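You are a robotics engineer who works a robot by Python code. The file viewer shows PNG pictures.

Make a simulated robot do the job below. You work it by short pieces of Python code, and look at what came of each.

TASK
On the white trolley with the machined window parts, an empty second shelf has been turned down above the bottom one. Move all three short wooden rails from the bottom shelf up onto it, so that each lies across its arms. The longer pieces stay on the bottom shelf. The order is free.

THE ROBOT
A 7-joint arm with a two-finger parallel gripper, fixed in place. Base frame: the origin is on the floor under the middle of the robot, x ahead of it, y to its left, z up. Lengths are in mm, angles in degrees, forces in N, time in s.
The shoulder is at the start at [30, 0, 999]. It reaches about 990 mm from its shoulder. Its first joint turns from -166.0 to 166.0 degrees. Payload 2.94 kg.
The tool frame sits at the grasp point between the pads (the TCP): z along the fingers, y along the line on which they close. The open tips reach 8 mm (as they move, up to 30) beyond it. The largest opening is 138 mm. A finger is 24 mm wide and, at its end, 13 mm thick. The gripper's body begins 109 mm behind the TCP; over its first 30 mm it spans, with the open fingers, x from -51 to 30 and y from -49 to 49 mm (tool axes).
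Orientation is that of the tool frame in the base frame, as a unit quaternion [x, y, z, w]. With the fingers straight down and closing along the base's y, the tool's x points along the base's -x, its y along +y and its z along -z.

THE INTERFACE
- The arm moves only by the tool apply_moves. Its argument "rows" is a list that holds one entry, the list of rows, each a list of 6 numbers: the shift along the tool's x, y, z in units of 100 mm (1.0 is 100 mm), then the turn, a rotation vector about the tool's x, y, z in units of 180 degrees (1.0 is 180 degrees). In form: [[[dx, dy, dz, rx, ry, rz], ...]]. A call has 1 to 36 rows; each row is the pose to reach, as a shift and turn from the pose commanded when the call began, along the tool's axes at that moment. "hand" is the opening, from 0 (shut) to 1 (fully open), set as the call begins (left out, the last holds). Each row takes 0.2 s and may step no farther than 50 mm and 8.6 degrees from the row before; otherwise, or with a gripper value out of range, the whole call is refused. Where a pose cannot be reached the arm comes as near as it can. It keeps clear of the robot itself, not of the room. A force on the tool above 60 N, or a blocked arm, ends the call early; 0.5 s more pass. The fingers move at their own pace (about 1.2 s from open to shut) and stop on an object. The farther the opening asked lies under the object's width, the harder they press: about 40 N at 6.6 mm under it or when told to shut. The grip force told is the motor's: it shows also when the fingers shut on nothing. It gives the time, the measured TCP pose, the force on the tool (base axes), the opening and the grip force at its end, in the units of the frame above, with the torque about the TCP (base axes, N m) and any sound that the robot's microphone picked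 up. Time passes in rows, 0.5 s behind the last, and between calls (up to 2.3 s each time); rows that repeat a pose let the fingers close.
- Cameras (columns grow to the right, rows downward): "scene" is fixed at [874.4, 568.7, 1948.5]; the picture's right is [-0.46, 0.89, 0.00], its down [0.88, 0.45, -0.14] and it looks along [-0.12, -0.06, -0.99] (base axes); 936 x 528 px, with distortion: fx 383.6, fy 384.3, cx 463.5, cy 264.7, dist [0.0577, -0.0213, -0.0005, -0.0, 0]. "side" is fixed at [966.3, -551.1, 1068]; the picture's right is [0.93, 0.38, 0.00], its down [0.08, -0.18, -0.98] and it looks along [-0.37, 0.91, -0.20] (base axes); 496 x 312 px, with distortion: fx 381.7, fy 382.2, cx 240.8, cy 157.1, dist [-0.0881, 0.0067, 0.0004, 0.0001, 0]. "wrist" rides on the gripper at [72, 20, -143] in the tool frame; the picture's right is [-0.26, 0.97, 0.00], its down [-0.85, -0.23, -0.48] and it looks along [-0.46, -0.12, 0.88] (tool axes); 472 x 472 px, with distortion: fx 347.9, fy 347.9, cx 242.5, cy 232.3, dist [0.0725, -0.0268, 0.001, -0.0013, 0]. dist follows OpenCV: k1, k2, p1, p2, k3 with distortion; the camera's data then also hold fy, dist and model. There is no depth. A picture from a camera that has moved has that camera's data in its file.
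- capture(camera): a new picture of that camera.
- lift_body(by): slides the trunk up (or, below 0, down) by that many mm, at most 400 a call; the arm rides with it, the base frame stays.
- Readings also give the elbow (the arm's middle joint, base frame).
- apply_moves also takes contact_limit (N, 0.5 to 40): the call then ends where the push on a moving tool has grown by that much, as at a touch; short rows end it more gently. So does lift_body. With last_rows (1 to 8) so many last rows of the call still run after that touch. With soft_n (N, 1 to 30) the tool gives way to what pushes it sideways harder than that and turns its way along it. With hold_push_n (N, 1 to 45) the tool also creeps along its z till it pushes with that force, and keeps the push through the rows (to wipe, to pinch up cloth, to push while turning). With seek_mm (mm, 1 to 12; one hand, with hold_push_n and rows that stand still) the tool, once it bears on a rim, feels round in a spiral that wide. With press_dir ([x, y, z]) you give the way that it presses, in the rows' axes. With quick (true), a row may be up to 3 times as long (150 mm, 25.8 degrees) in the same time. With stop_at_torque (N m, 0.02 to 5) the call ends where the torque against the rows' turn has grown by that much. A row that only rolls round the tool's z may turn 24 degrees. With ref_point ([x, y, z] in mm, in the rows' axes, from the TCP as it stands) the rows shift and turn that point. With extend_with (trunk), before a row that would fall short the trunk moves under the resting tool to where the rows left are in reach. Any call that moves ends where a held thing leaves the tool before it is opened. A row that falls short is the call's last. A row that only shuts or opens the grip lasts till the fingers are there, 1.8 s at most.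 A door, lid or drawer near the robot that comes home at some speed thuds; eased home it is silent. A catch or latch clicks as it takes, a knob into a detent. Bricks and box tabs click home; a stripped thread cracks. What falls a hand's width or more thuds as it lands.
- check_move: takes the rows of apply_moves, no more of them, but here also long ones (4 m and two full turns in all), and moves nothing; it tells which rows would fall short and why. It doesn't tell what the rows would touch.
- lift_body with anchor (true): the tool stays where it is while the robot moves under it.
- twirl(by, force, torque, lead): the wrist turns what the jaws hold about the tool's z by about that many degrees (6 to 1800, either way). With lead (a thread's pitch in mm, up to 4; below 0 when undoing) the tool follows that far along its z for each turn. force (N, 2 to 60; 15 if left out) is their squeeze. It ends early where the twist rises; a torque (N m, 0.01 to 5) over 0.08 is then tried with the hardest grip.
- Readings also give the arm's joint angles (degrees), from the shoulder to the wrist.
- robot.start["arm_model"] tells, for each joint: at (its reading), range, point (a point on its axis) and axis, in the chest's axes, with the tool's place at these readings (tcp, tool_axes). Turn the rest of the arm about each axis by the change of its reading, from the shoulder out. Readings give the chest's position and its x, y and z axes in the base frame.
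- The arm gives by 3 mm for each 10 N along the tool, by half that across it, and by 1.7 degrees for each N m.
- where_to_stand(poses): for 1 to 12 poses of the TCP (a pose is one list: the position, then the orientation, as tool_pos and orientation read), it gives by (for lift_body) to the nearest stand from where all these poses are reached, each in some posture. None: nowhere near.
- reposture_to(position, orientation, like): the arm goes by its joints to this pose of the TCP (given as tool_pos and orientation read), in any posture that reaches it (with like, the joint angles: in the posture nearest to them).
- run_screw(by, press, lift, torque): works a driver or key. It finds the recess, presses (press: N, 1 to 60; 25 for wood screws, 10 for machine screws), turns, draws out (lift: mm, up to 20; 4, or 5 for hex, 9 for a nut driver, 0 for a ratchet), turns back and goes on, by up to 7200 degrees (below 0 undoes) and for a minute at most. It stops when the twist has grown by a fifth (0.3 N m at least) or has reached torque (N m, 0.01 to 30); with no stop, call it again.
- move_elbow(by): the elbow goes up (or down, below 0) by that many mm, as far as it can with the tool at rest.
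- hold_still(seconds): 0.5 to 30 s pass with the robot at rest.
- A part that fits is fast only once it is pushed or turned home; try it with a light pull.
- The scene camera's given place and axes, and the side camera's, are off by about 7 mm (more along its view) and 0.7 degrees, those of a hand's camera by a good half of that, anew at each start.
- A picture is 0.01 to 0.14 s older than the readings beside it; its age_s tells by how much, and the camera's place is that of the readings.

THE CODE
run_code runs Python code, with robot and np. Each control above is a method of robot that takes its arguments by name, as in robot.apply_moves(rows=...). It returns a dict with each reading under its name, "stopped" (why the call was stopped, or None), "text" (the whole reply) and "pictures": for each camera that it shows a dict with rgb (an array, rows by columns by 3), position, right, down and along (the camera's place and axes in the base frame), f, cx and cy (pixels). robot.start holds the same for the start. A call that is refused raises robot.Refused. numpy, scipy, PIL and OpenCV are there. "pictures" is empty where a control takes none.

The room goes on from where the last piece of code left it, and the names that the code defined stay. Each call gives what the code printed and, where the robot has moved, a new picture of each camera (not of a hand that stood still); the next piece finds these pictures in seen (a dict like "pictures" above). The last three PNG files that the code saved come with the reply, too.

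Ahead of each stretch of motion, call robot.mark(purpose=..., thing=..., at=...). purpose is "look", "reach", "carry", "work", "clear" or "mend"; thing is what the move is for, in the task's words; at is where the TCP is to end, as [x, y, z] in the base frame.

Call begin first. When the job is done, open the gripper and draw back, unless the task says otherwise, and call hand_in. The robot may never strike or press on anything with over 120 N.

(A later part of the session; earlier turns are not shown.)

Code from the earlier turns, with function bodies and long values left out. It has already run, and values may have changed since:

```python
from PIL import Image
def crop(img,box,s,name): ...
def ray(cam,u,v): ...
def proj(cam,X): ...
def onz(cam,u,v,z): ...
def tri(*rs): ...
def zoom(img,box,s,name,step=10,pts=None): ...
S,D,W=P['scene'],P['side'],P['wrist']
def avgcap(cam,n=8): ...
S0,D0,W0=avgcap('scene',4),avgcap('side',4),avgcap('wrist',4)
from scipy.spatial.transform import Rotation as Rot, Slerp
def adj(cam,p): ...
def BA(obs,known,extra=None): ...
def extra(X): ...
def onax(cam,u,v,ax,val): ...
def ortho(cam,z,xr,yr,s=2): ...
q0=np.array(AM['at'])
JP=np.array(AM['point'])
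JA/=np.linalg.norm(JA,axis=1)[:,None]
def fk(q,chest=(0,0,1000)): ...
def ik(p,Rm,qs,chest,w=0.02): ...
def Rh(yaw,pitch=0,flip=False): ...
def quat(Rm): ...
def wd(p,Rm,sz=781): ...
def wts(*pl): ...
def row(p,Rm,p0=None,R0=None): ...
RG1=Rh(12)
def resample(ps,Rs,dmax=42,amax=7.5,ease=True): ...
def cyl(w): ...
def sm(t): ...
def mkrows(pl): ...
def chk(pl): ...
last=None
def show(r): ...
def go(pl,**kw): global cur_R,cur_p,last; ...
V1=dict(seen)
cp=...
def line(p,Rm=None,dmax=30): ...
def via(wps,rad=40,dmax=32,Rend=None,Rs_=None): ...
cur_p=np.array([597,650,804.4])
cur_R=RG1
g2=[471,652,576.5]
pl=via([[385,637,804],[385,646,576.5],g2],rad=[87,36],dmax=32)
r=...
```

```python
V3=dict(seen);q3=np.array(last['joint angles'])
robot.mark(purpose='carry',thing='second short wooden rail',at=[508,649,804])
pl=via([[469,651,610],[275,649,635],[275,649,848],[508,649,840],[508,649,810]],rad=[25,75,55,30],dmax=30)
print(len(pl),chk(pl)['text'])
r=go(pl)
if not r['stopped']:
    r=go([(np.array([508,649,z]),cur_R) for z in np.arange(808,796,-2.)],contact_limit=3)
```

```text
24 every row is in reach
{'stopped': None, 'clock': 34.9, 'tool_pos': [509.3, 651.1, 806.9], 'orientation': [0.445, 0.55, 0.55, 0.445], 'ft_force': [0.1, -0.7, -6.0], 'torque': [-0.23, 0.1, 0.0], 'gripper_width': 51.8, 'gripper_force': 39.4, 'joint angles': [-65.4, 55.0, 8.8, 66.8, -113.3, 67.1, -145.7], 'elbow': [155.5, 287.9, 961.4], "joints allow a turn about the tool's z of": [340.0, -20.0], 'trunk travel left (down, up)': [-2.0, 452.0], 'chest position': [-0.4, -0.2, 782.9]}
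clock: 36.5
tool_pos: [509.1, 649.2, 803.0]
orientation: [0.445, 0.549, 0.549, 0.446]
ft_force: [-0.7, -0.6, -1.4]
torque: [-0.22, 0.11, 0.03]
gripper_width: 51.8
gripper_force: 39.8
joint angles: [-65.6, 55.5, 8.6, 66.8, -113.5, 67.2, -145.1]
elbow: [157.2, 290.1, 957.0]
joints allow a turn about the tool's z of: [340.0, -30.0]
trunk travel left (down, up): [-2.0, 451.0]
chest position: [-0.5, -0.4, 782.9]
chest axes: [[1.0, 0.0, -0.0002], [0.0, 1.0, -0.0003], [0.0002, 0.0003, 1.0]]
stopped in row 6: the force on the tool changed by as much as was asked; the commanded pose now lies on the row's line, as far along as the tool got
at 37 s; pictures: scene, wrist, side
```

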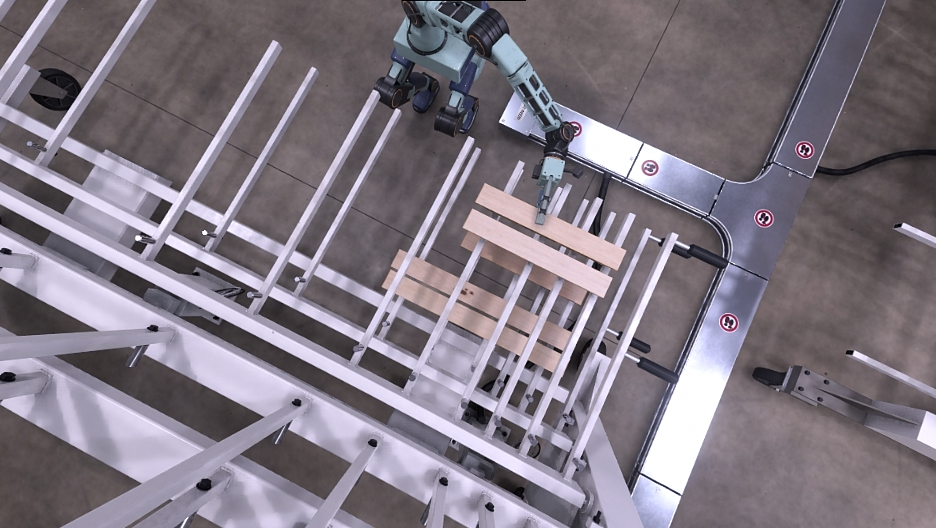

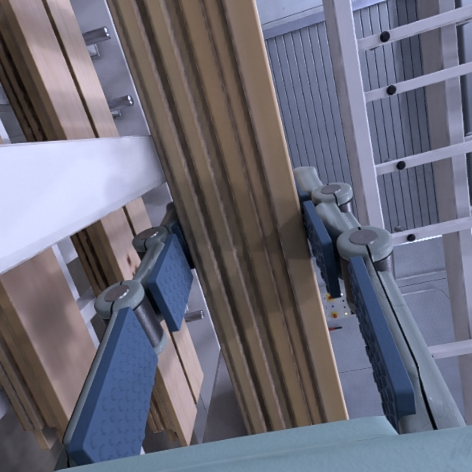

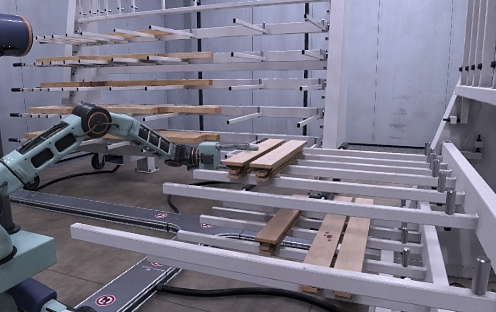

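```python
def frames(q,chest):
    R=np.eye(3);t=np.zeros(3);F=[]
    for i in range(7):
        Ri=Rot.from_rotvec(JA[i]*np.radians(q[i]-q0[i])).as_matrix()
        t=t+R@(JP[i]-Ri@JP[i]);R=R@Ri;F.append((R@JP[i]+t+chest,R@JA[i]))
    return F
def cylp(c,a,rad,h0,h1):
    u=np.cross(a,[.3,.5,.8]);u/=np.linalg.norm(u);v=np.cross(a,u)
    return np.array([c+a*h+rad*(np.cos(t)*u+np.sin(t)*v) for h in np.linspace(h0,h1,5) for t in np.linspace(0,6.283,36)])
def body(q,chest=(-.7,.3,781.3)):
    F=frames(q,np.array(chest));w,a6=F[5];a5=F[4][1];n=np.cross(a5,a6)
    fore=np.array([w-a5*s+(32+s*.03)*(i*a6+j*n) for s in np.arange(0,300,8) for i in(-1,0,1) for j in(-1,0,1) if i or j])
    return {'wrist':cylp(w,a6,33,-46,46),'fore':fore,'j7':cylp(w,F[6][1],37,20,100),'elbow':cylp(*F[3],50,-70,70)}
def bd(Pn,lo,hi): return np.linalg.norm(np.maximum(np.maximum(np.array(lo)-Pn,Pn-np.array(hi)),0),axis=1).min()
boxes={'L2':((286,515,522),(1100,536,551)),'A1':((358,336,748),(1100,357,778)),'A2':((358,515,748),(1100,536,778))}
for yaw,pitch,x in [(12,0,610),(13,0,610),(14,0,610),(15,0,610),(14,2,610),(15,2,610),(15,3,610),(16,3,610),(16,4,610),(15,3,607)]:
    q=q3.copy()
    for xx in np.linspace(480,x,5): q,e=ik(np.array([xx,652,576.5]),Rh(yaw,pitch),q,(-.7,.3,781.3))
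    B=body(q)
    print(yaw,pitch,x,wd([x,652,576.5],Rh(yaw,pitch))[1],q,round(e,1),{k:round(min(bd(v,*b) for b in boxes.values()),1) for k,v in B.items()})
B=body(np.array([-87.9, 77.7, 13.9, 65.7, -107.2, 94.0, -128.8]),(-.9,.2,1000.4))
pts=np.vstack([B['wrist'][:36],B['wrist'][-36:],B['fore'][::3]])
zoom(V1['scene']['rgb'],(540,0,640,110),9,'b.png',10,proj(adj(S,cp['S']),pts))
zoom(V1['side']['rgb'],(70,100,170,180),11,'c.png',10,proj(adj(D,cp['D']),pts))
```

```text
12 0 610 703.5 [ -61.2   92.2    3.7   29.9 -117.3   58.  -141.3] 0.0 {'wrist': np.float64(9.5), 'fore': np.float64(17.2), 'j7': np.float64(32.3), 'elbow': np.float64(73.9)}
13 0 610 700.1 [ -61.    90.8    3.    33.  -118.7   57.7 -138.9] 0.0 {'wrist': np.float64(6.5), 'fore': np.float64(15.3), 'j7': np.float64(28.4), 'elbow': np.float64(71.4)}
14 0 610 696.7 [ -60.8   89.5    2.5   35.7 -120.    57.3 -136.8] 0.0 {'wrist': np.float64(3.1), 'fore': np.float64(13.1), 'j7': np.float64(24.6), 'elbow': np.float64(69.6)}
15 0 610 693.4 [ -60.6   88.4    2.    38.1 -121.3   56.9 -134.8] 0.0 {'wrist': np.float64(0.0), 'fore': np.float64(10.1), 'j7': np.float64(20.9), 'elbow': np.float64(68.3)}
14 2 610 694.1 [ -60.5   87.8    3.4   37.6 -119.1   56.3 -137.7] 0.0 {'wrist': np.float64(10.1), 'fore': np.float64(21.3), 'j7': np.float64(28.6), 'elbow': np.float64(67.9)}
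15 2 610 690.7 [ -60.3   86.8    2.9   39.8 -120.5   55.8 -135.8] 0.0 {'wrist': np.float64(6.4), 'fore': np.float64(18.4), 'j7': np.float64(25.1), 'elbow': np.float64(66.7)}
15 3 610 689.5 [ -60.1   86.1    3.4   40.6 -120.    55.3 -136.4] 0.0 {'wrist': np.float64(10.5), 'fore': np.float64(22.6), 'j7': np.float64(27.6), 'elbow': np.float64(65.9)}
16 3 610 686.3 [ -59.9   85.2    2.9   42.6 -121.3   54.8 -134.6] 0.0 {'wrist': np.float64(6.5), 'fore': np.float64(19.4), 'j7': np.float64(24.4), 'elbow': np.float64(64.8)}
16 4 610 685.2 [ -59.7   84.5    3.4   43.2 -120.8   54.2 -135.3] 0.0 {'wrist': np.float64(10.6), 'fore': np.float64(23.6), 'j7': np.float64(27.1), 'elbow': np.float64(64.2)}
15 3 607 688.2 [ -60.3   85.7    3.3   41.4 -120.    55.7 -136. ] 0.0 {'wrist': np.float64(10.5), 'fore': np.float64(22.7), 'j7': np.float64(27.6), 'elbow': np.float64(66.8)}
at 37 s; pictures: b.png, c.png
```

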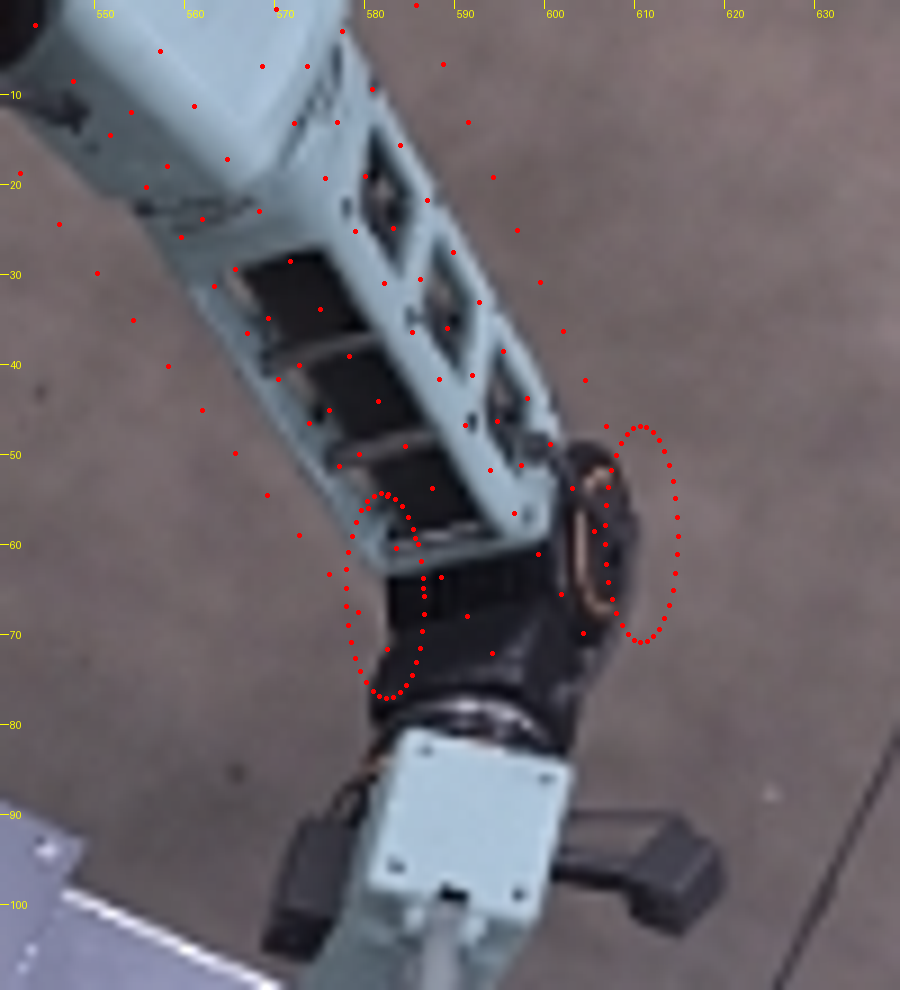

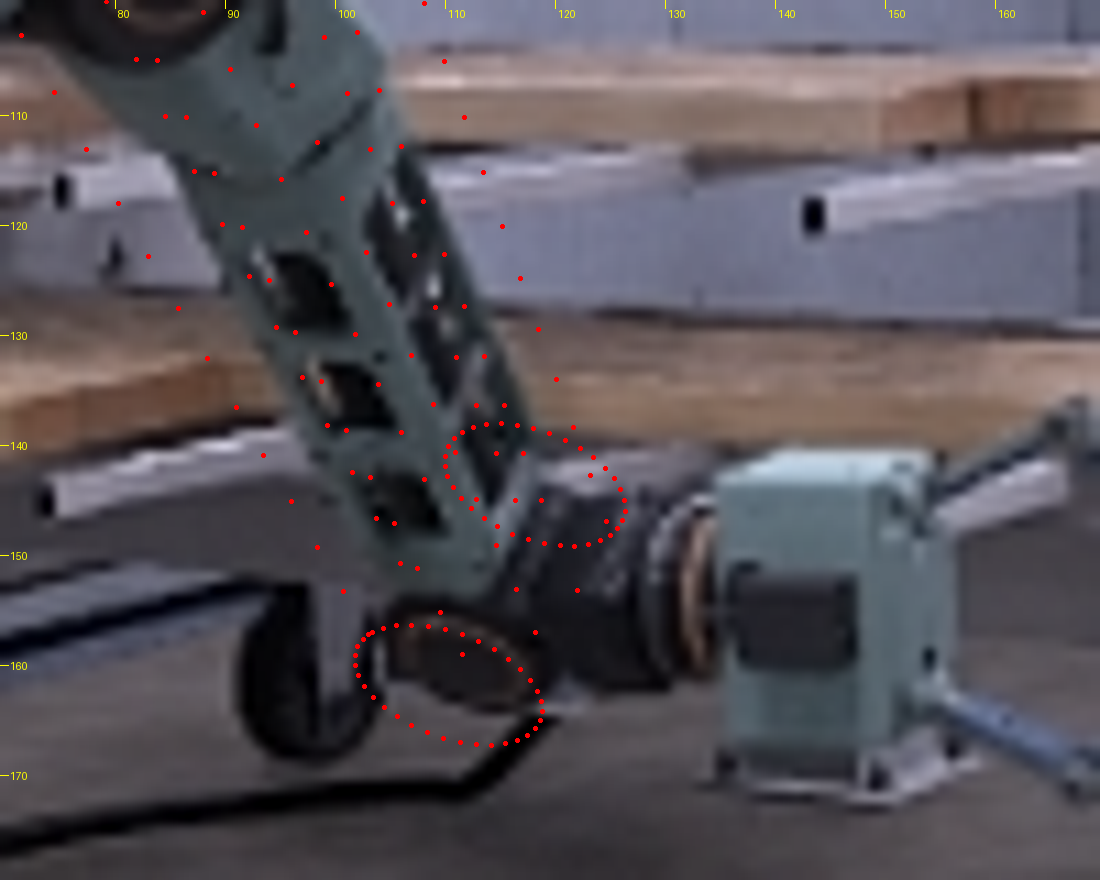

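```python
cur_p=np.array([508,649,803.]);cur_R=RG1
RG3=Rh(13);g3=[609,652,577]
pl=via([[412,638,803],[412,645,578],g3],rad=[48,95],dmax=29,Rs_=[RG1,RG3,RG3])
t=chk(pl)['text'];print(t)
if 'every row' in t:
    robot.mark(purpose='clear',thing='second short wooden rail',at=[508,649,803])
    r=go([(cur_p,cur_R)],hand=0.68)
    if r['gripper_width']>88:
        robot.mark(purpose='reach',thing='third short wooden rail',at=g3)
        r=go(pl)
        if not r['stopped'] and np.linalg.norm(r['ft_force'])<4 and np.linalg.norm(np.array(r['tool_pos'])-[611,652.5,576.5])<5:
            r=go([(cur_p,cur_R)],hand=0.0)
```

```text
every row is in reach
{'stopped': None, 'clock': 38.2, 'tool_pos': [509.8, 650.3, 800.4], 'orientation': [0.444, 0.55, 0.549, 0.446], 'ft_force': [0.2, -0.1, 0.2], 'mean force': [-0.11, -0.19, -0.51], 'torque': [0.01, -0.02, 0.0], 'gripper_width': 94.0, 'gripper_force': 0.1, 'joint angles': [-65.6, 55.6, 8.5, 66.8, -113.5, 67.2, -145.1], 'elbow': [157.2, 290.1, 957.0], "joints allow a turn about the tool's z of": [340.0, -30.0], 'trunk travel left (down, up)': [-2.0, 451.0], 'chest position': [-0.6, -0.5, 782.9]}
{'stopped': None, 'clock': 42.3, 'tool_pos': [611.2, 651.5, 575.3], 'orientation': [0.44, 0.553, 0.553, 0.44], 'ft_force': [-1.1, -0.2, -0.8], 'torque': [0.0, -0.04, 0.04], 'gripper_width': 94.0, 'gripper_force': 0.0, 'joint angles': [-60.9, 91.3, 3.6, 32.1, -118.9, 57.8, -139.4], 'elbow': [202.1, 310.2, 739.6], "joints allow a turn about the tool's z of": [320.0, -30.0], 'trunk travel left (down, up)': [-2.0, 451.0], 'chest position': [0.7, 0.3, 780.9]}
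{'stopped': None, 'clock': 43.6, 'tool_pos': [610.5, 652.3, 575.5], 'orientation': [0.44, 0.553, 0.553, 0.441], 'ft_force': [-0.6, 1.2, 0.5], 'mean force': [-0.04, -0.05, 0.01], 'torque': [0.12, -0.07, 0.03], 'gripper_width': 51.5, 'gripper_force': 39.5, 'joint angles': [-60.9, 91.3, 3.5, 32.2, -119.0, 57.8, -139.3], 'elbow': [204.9, 315.4, 740.9], "joints allow a turn about the tool's z of": [320.0, -30.0], 'trunk travel left (down, up)': [-2.0, 451.0], 'chest position': [0.7, 0.3, 780.9]}
at 44 s; pictures: scene, wrist, side
```

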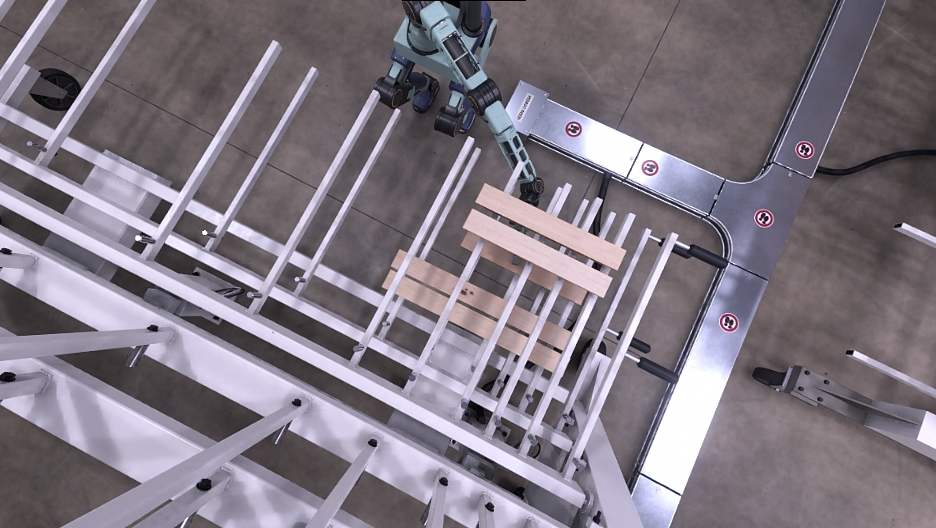

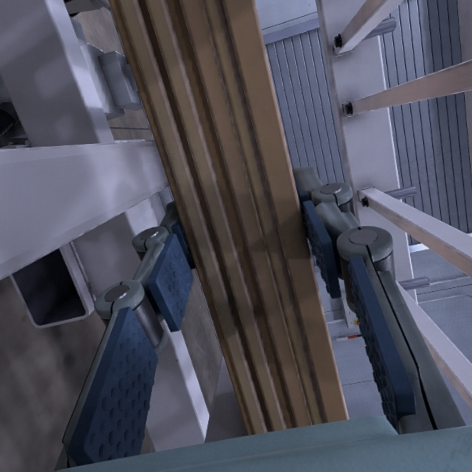

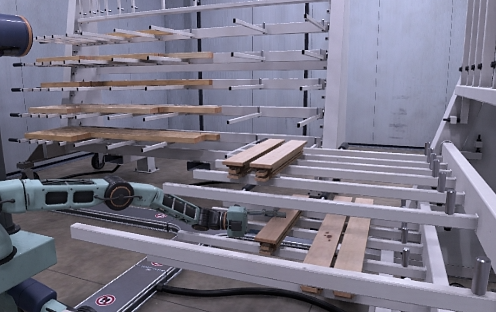

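```python
robot.mark(purpose='carry',thing='third short wooden rail',at=[420,648,803])
pl=via([[606,650,610],[275,648,635],[275,648,848],[420,648,840],[420,648,811]],rad=[25,75,55,30],dmax=30)
t=chk(pl)['text'];print(len(pl),t)
if 'every row' in t:
    r=go(pl)
    if not r['stopped']:
        r=go([(np.array([420,648,z]),cur_R) for z in np.arange(809,795,-2.)],contact_limit=3)
```

```text
25 every row is in reach
{'stopped': None, 'clock': 49.9, 'tool_pos': [422.7, 647.6, 811.8], 'orientation': [0.44, 0.555, 0.552, 0.44], 'ft_force': [-0.2, 0.2, -5.8], 'torque': [-0.22, 0.15, 0.02], 'gripper_width': 51.5, 'gripper_force': 39.6, 'joint angles': [-70.9, 50.2, 11.3, 76.0, -111.5, 74.7, -143.5], 'elbow': [121.9, 284.0, 989.5], "joints allow a turn about the tool's z of": [340.0, -30.0], 'trunk travel left (down, up)': [-2.0, 451.0], 'chest position': [-0.0, 1.1, 782.9]}
clock: 51.7
tool_pos: [422.5, 648.2, 802.5]
orientation: [0.44, 0.553, 0.554, 0.44]
ft_force: [1.0, 1.2, -3.2]
torque: [-0.14, -0.06, 0.01]
gripper_width: 51.5
gripper_force: 38.9
joint angles: [-71.2, 50.9, 10.9, 76.4, -111.9, 75.2, -142.1]
elbow: [119.9, 286.0, 984.2]
joints allow a turn about the tool's z of: [340.0, -30.0]
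trunk travel left (down, up): [-3.0, 451.0]
chest position: [-0.1, 1.0, 782.9]
chest axes: [[1.0, 0.0, -0.0003], [0.0, 1.0, -0.0004], [0.0003, 0.0004, 1.0]]
stopped in row 7: the force on the tool changed by as much as was asked; the commanded pose now lies on the row's line, as far along as the tool got
at 52 s; pictures: scene, wrist, side
```

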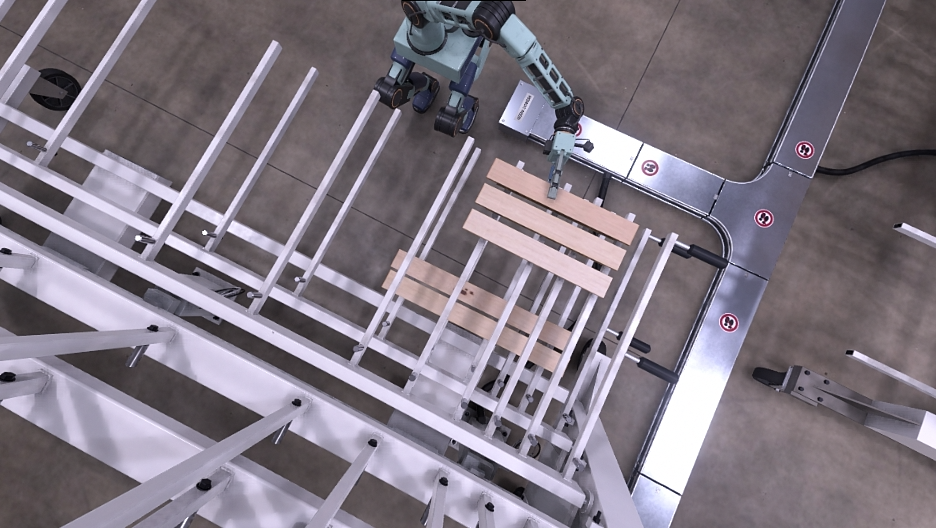

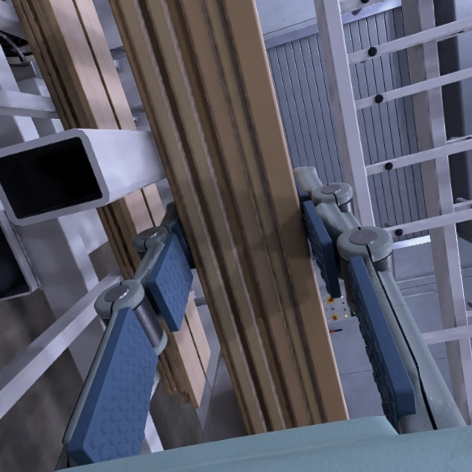

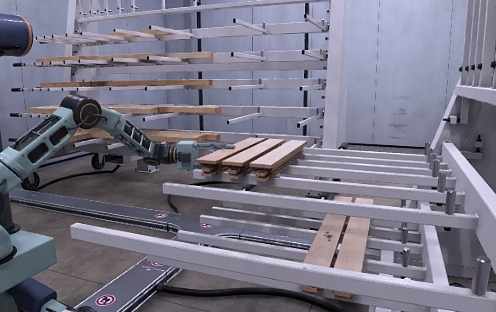

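```python
cur_p=np.array([420,648,802.5]);cur_R=RG3
robot.mark(purpose='clear',thing='third short wooden rail',at=[250,615,803])
r=go([(cur_p,cur_R)],hand=1.0)
r=go(line([250,615,803]))
Sf,Df=avgcap('scene',2),avgcap('side',2)
ortho(adj(Sf,cp['S']),829,(250,1000),(250,1100),1.4).save('a.png')
zoom(Df['rgb'],(150,110,400,312),6,'b.png')
dif=np.abs(Sf['rgb'].astype(int)-S0['rgb']).clip(0,85).astype(np.uint8)*3
Image.fromarray(dif).save('c.png')
```

```text
{'stopped': None, 'clock': 53.5, 'tool_pos': [421.0, 648.7, 802.1], 'orientation': [0.439, 0.554, 0.553, 0.441], 'ft_force': [0.5, 0.1, 0.9], 'mean force': [0.09, 0.06, -0.21], 'torque': [-0.02, -0.02, -0.03], 'gripper_width': 137.5, 'gripper_force': 0.1, 'joint angles': [-71.3, 51.1, 10.9, 76.1, -111.7, 75.1, -142.3], 'elbow': [122.8, 286.6, 980.7], "joints allow a turn about the tool's z of": [340.0, -30.0], 'trunk travel left (down, up)': [-3.0, 451.0], 'chest position': [-0.2, 0.8, 782.9]}
{'stopped': None, 'clock': 55.5, 'tool_pos': [250.2, 614.8, 803.8], 'orientation': [0.44, 0.555, 0.553, 0.44], 'ft_force': [-0.3, -0.3, 0.1], 'torque': [0.02, 0.02, -0.02], 'gripper_width': 137.5, 'gripper_force': 0.2, 'joint angles': [-83.5, 45.2, 16.1, 88.9, -103.7, 91.7, -138.1], 'elbow': [52.8, 278.9, 1013.5], "joints allow a turn about the tool's z of": [320.0, -30.0], 'trunk travel left (down, up)': [-3.0, 451.0], 'chest position': [-0.2, 0.8, 783.2]}
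at 56 s; pictures: scene, wrist, side, a.png, b.png, c.png
```

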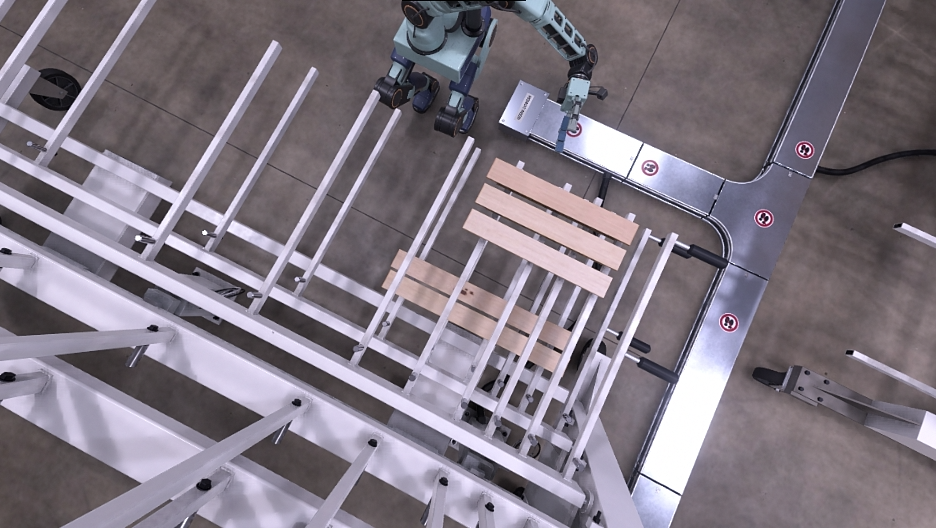

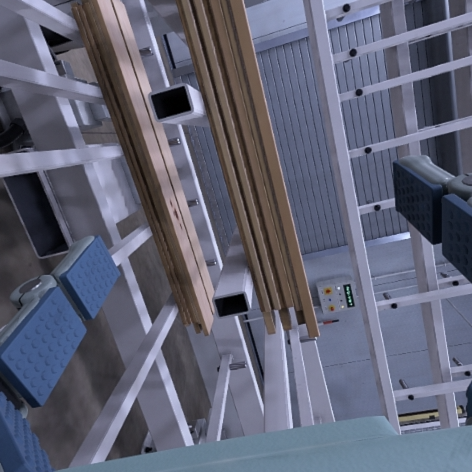

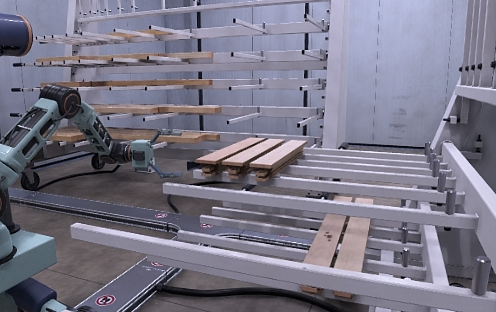

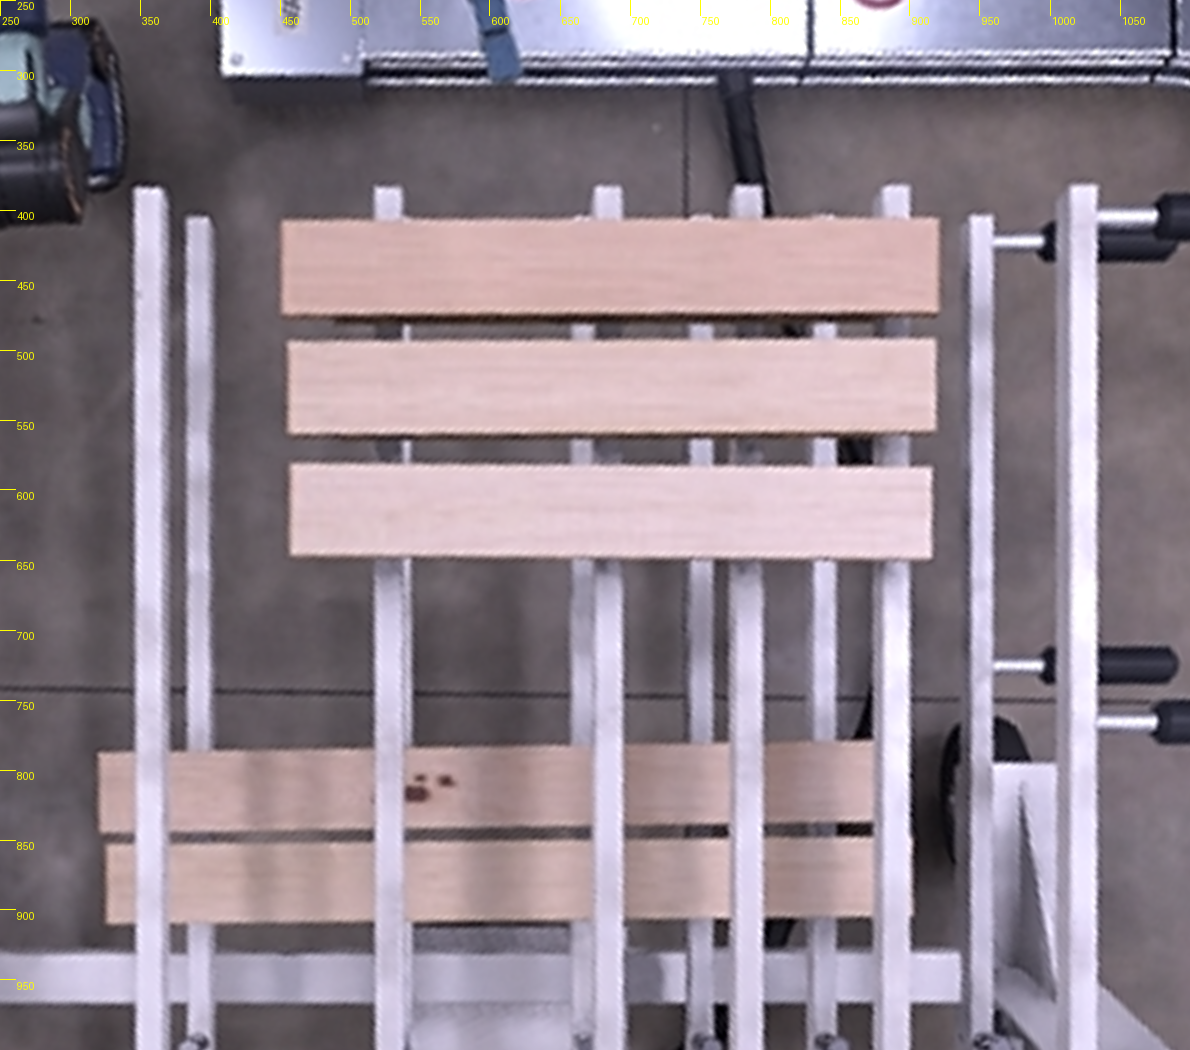

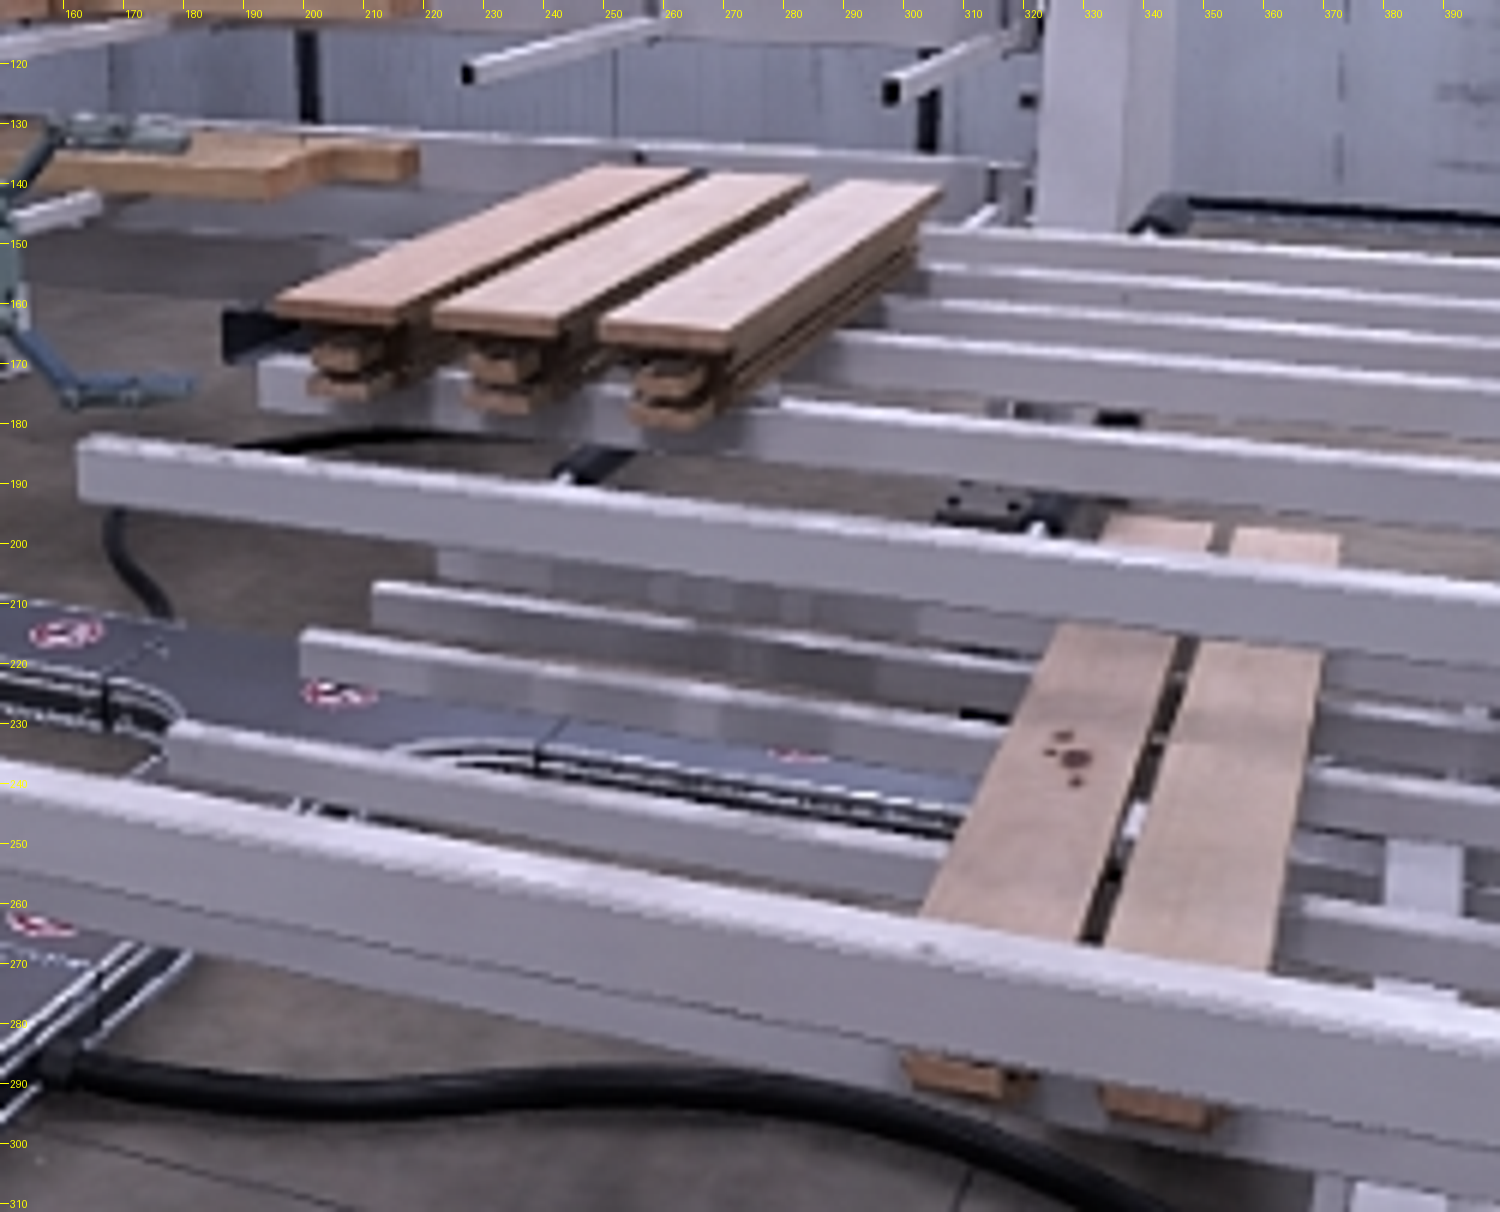

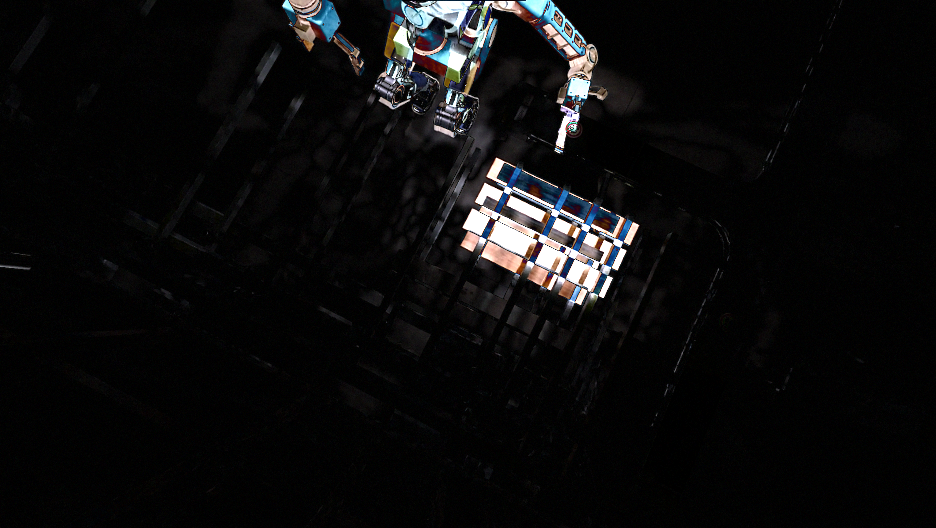

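Request:
hand_in()

```text
Handed in.
```

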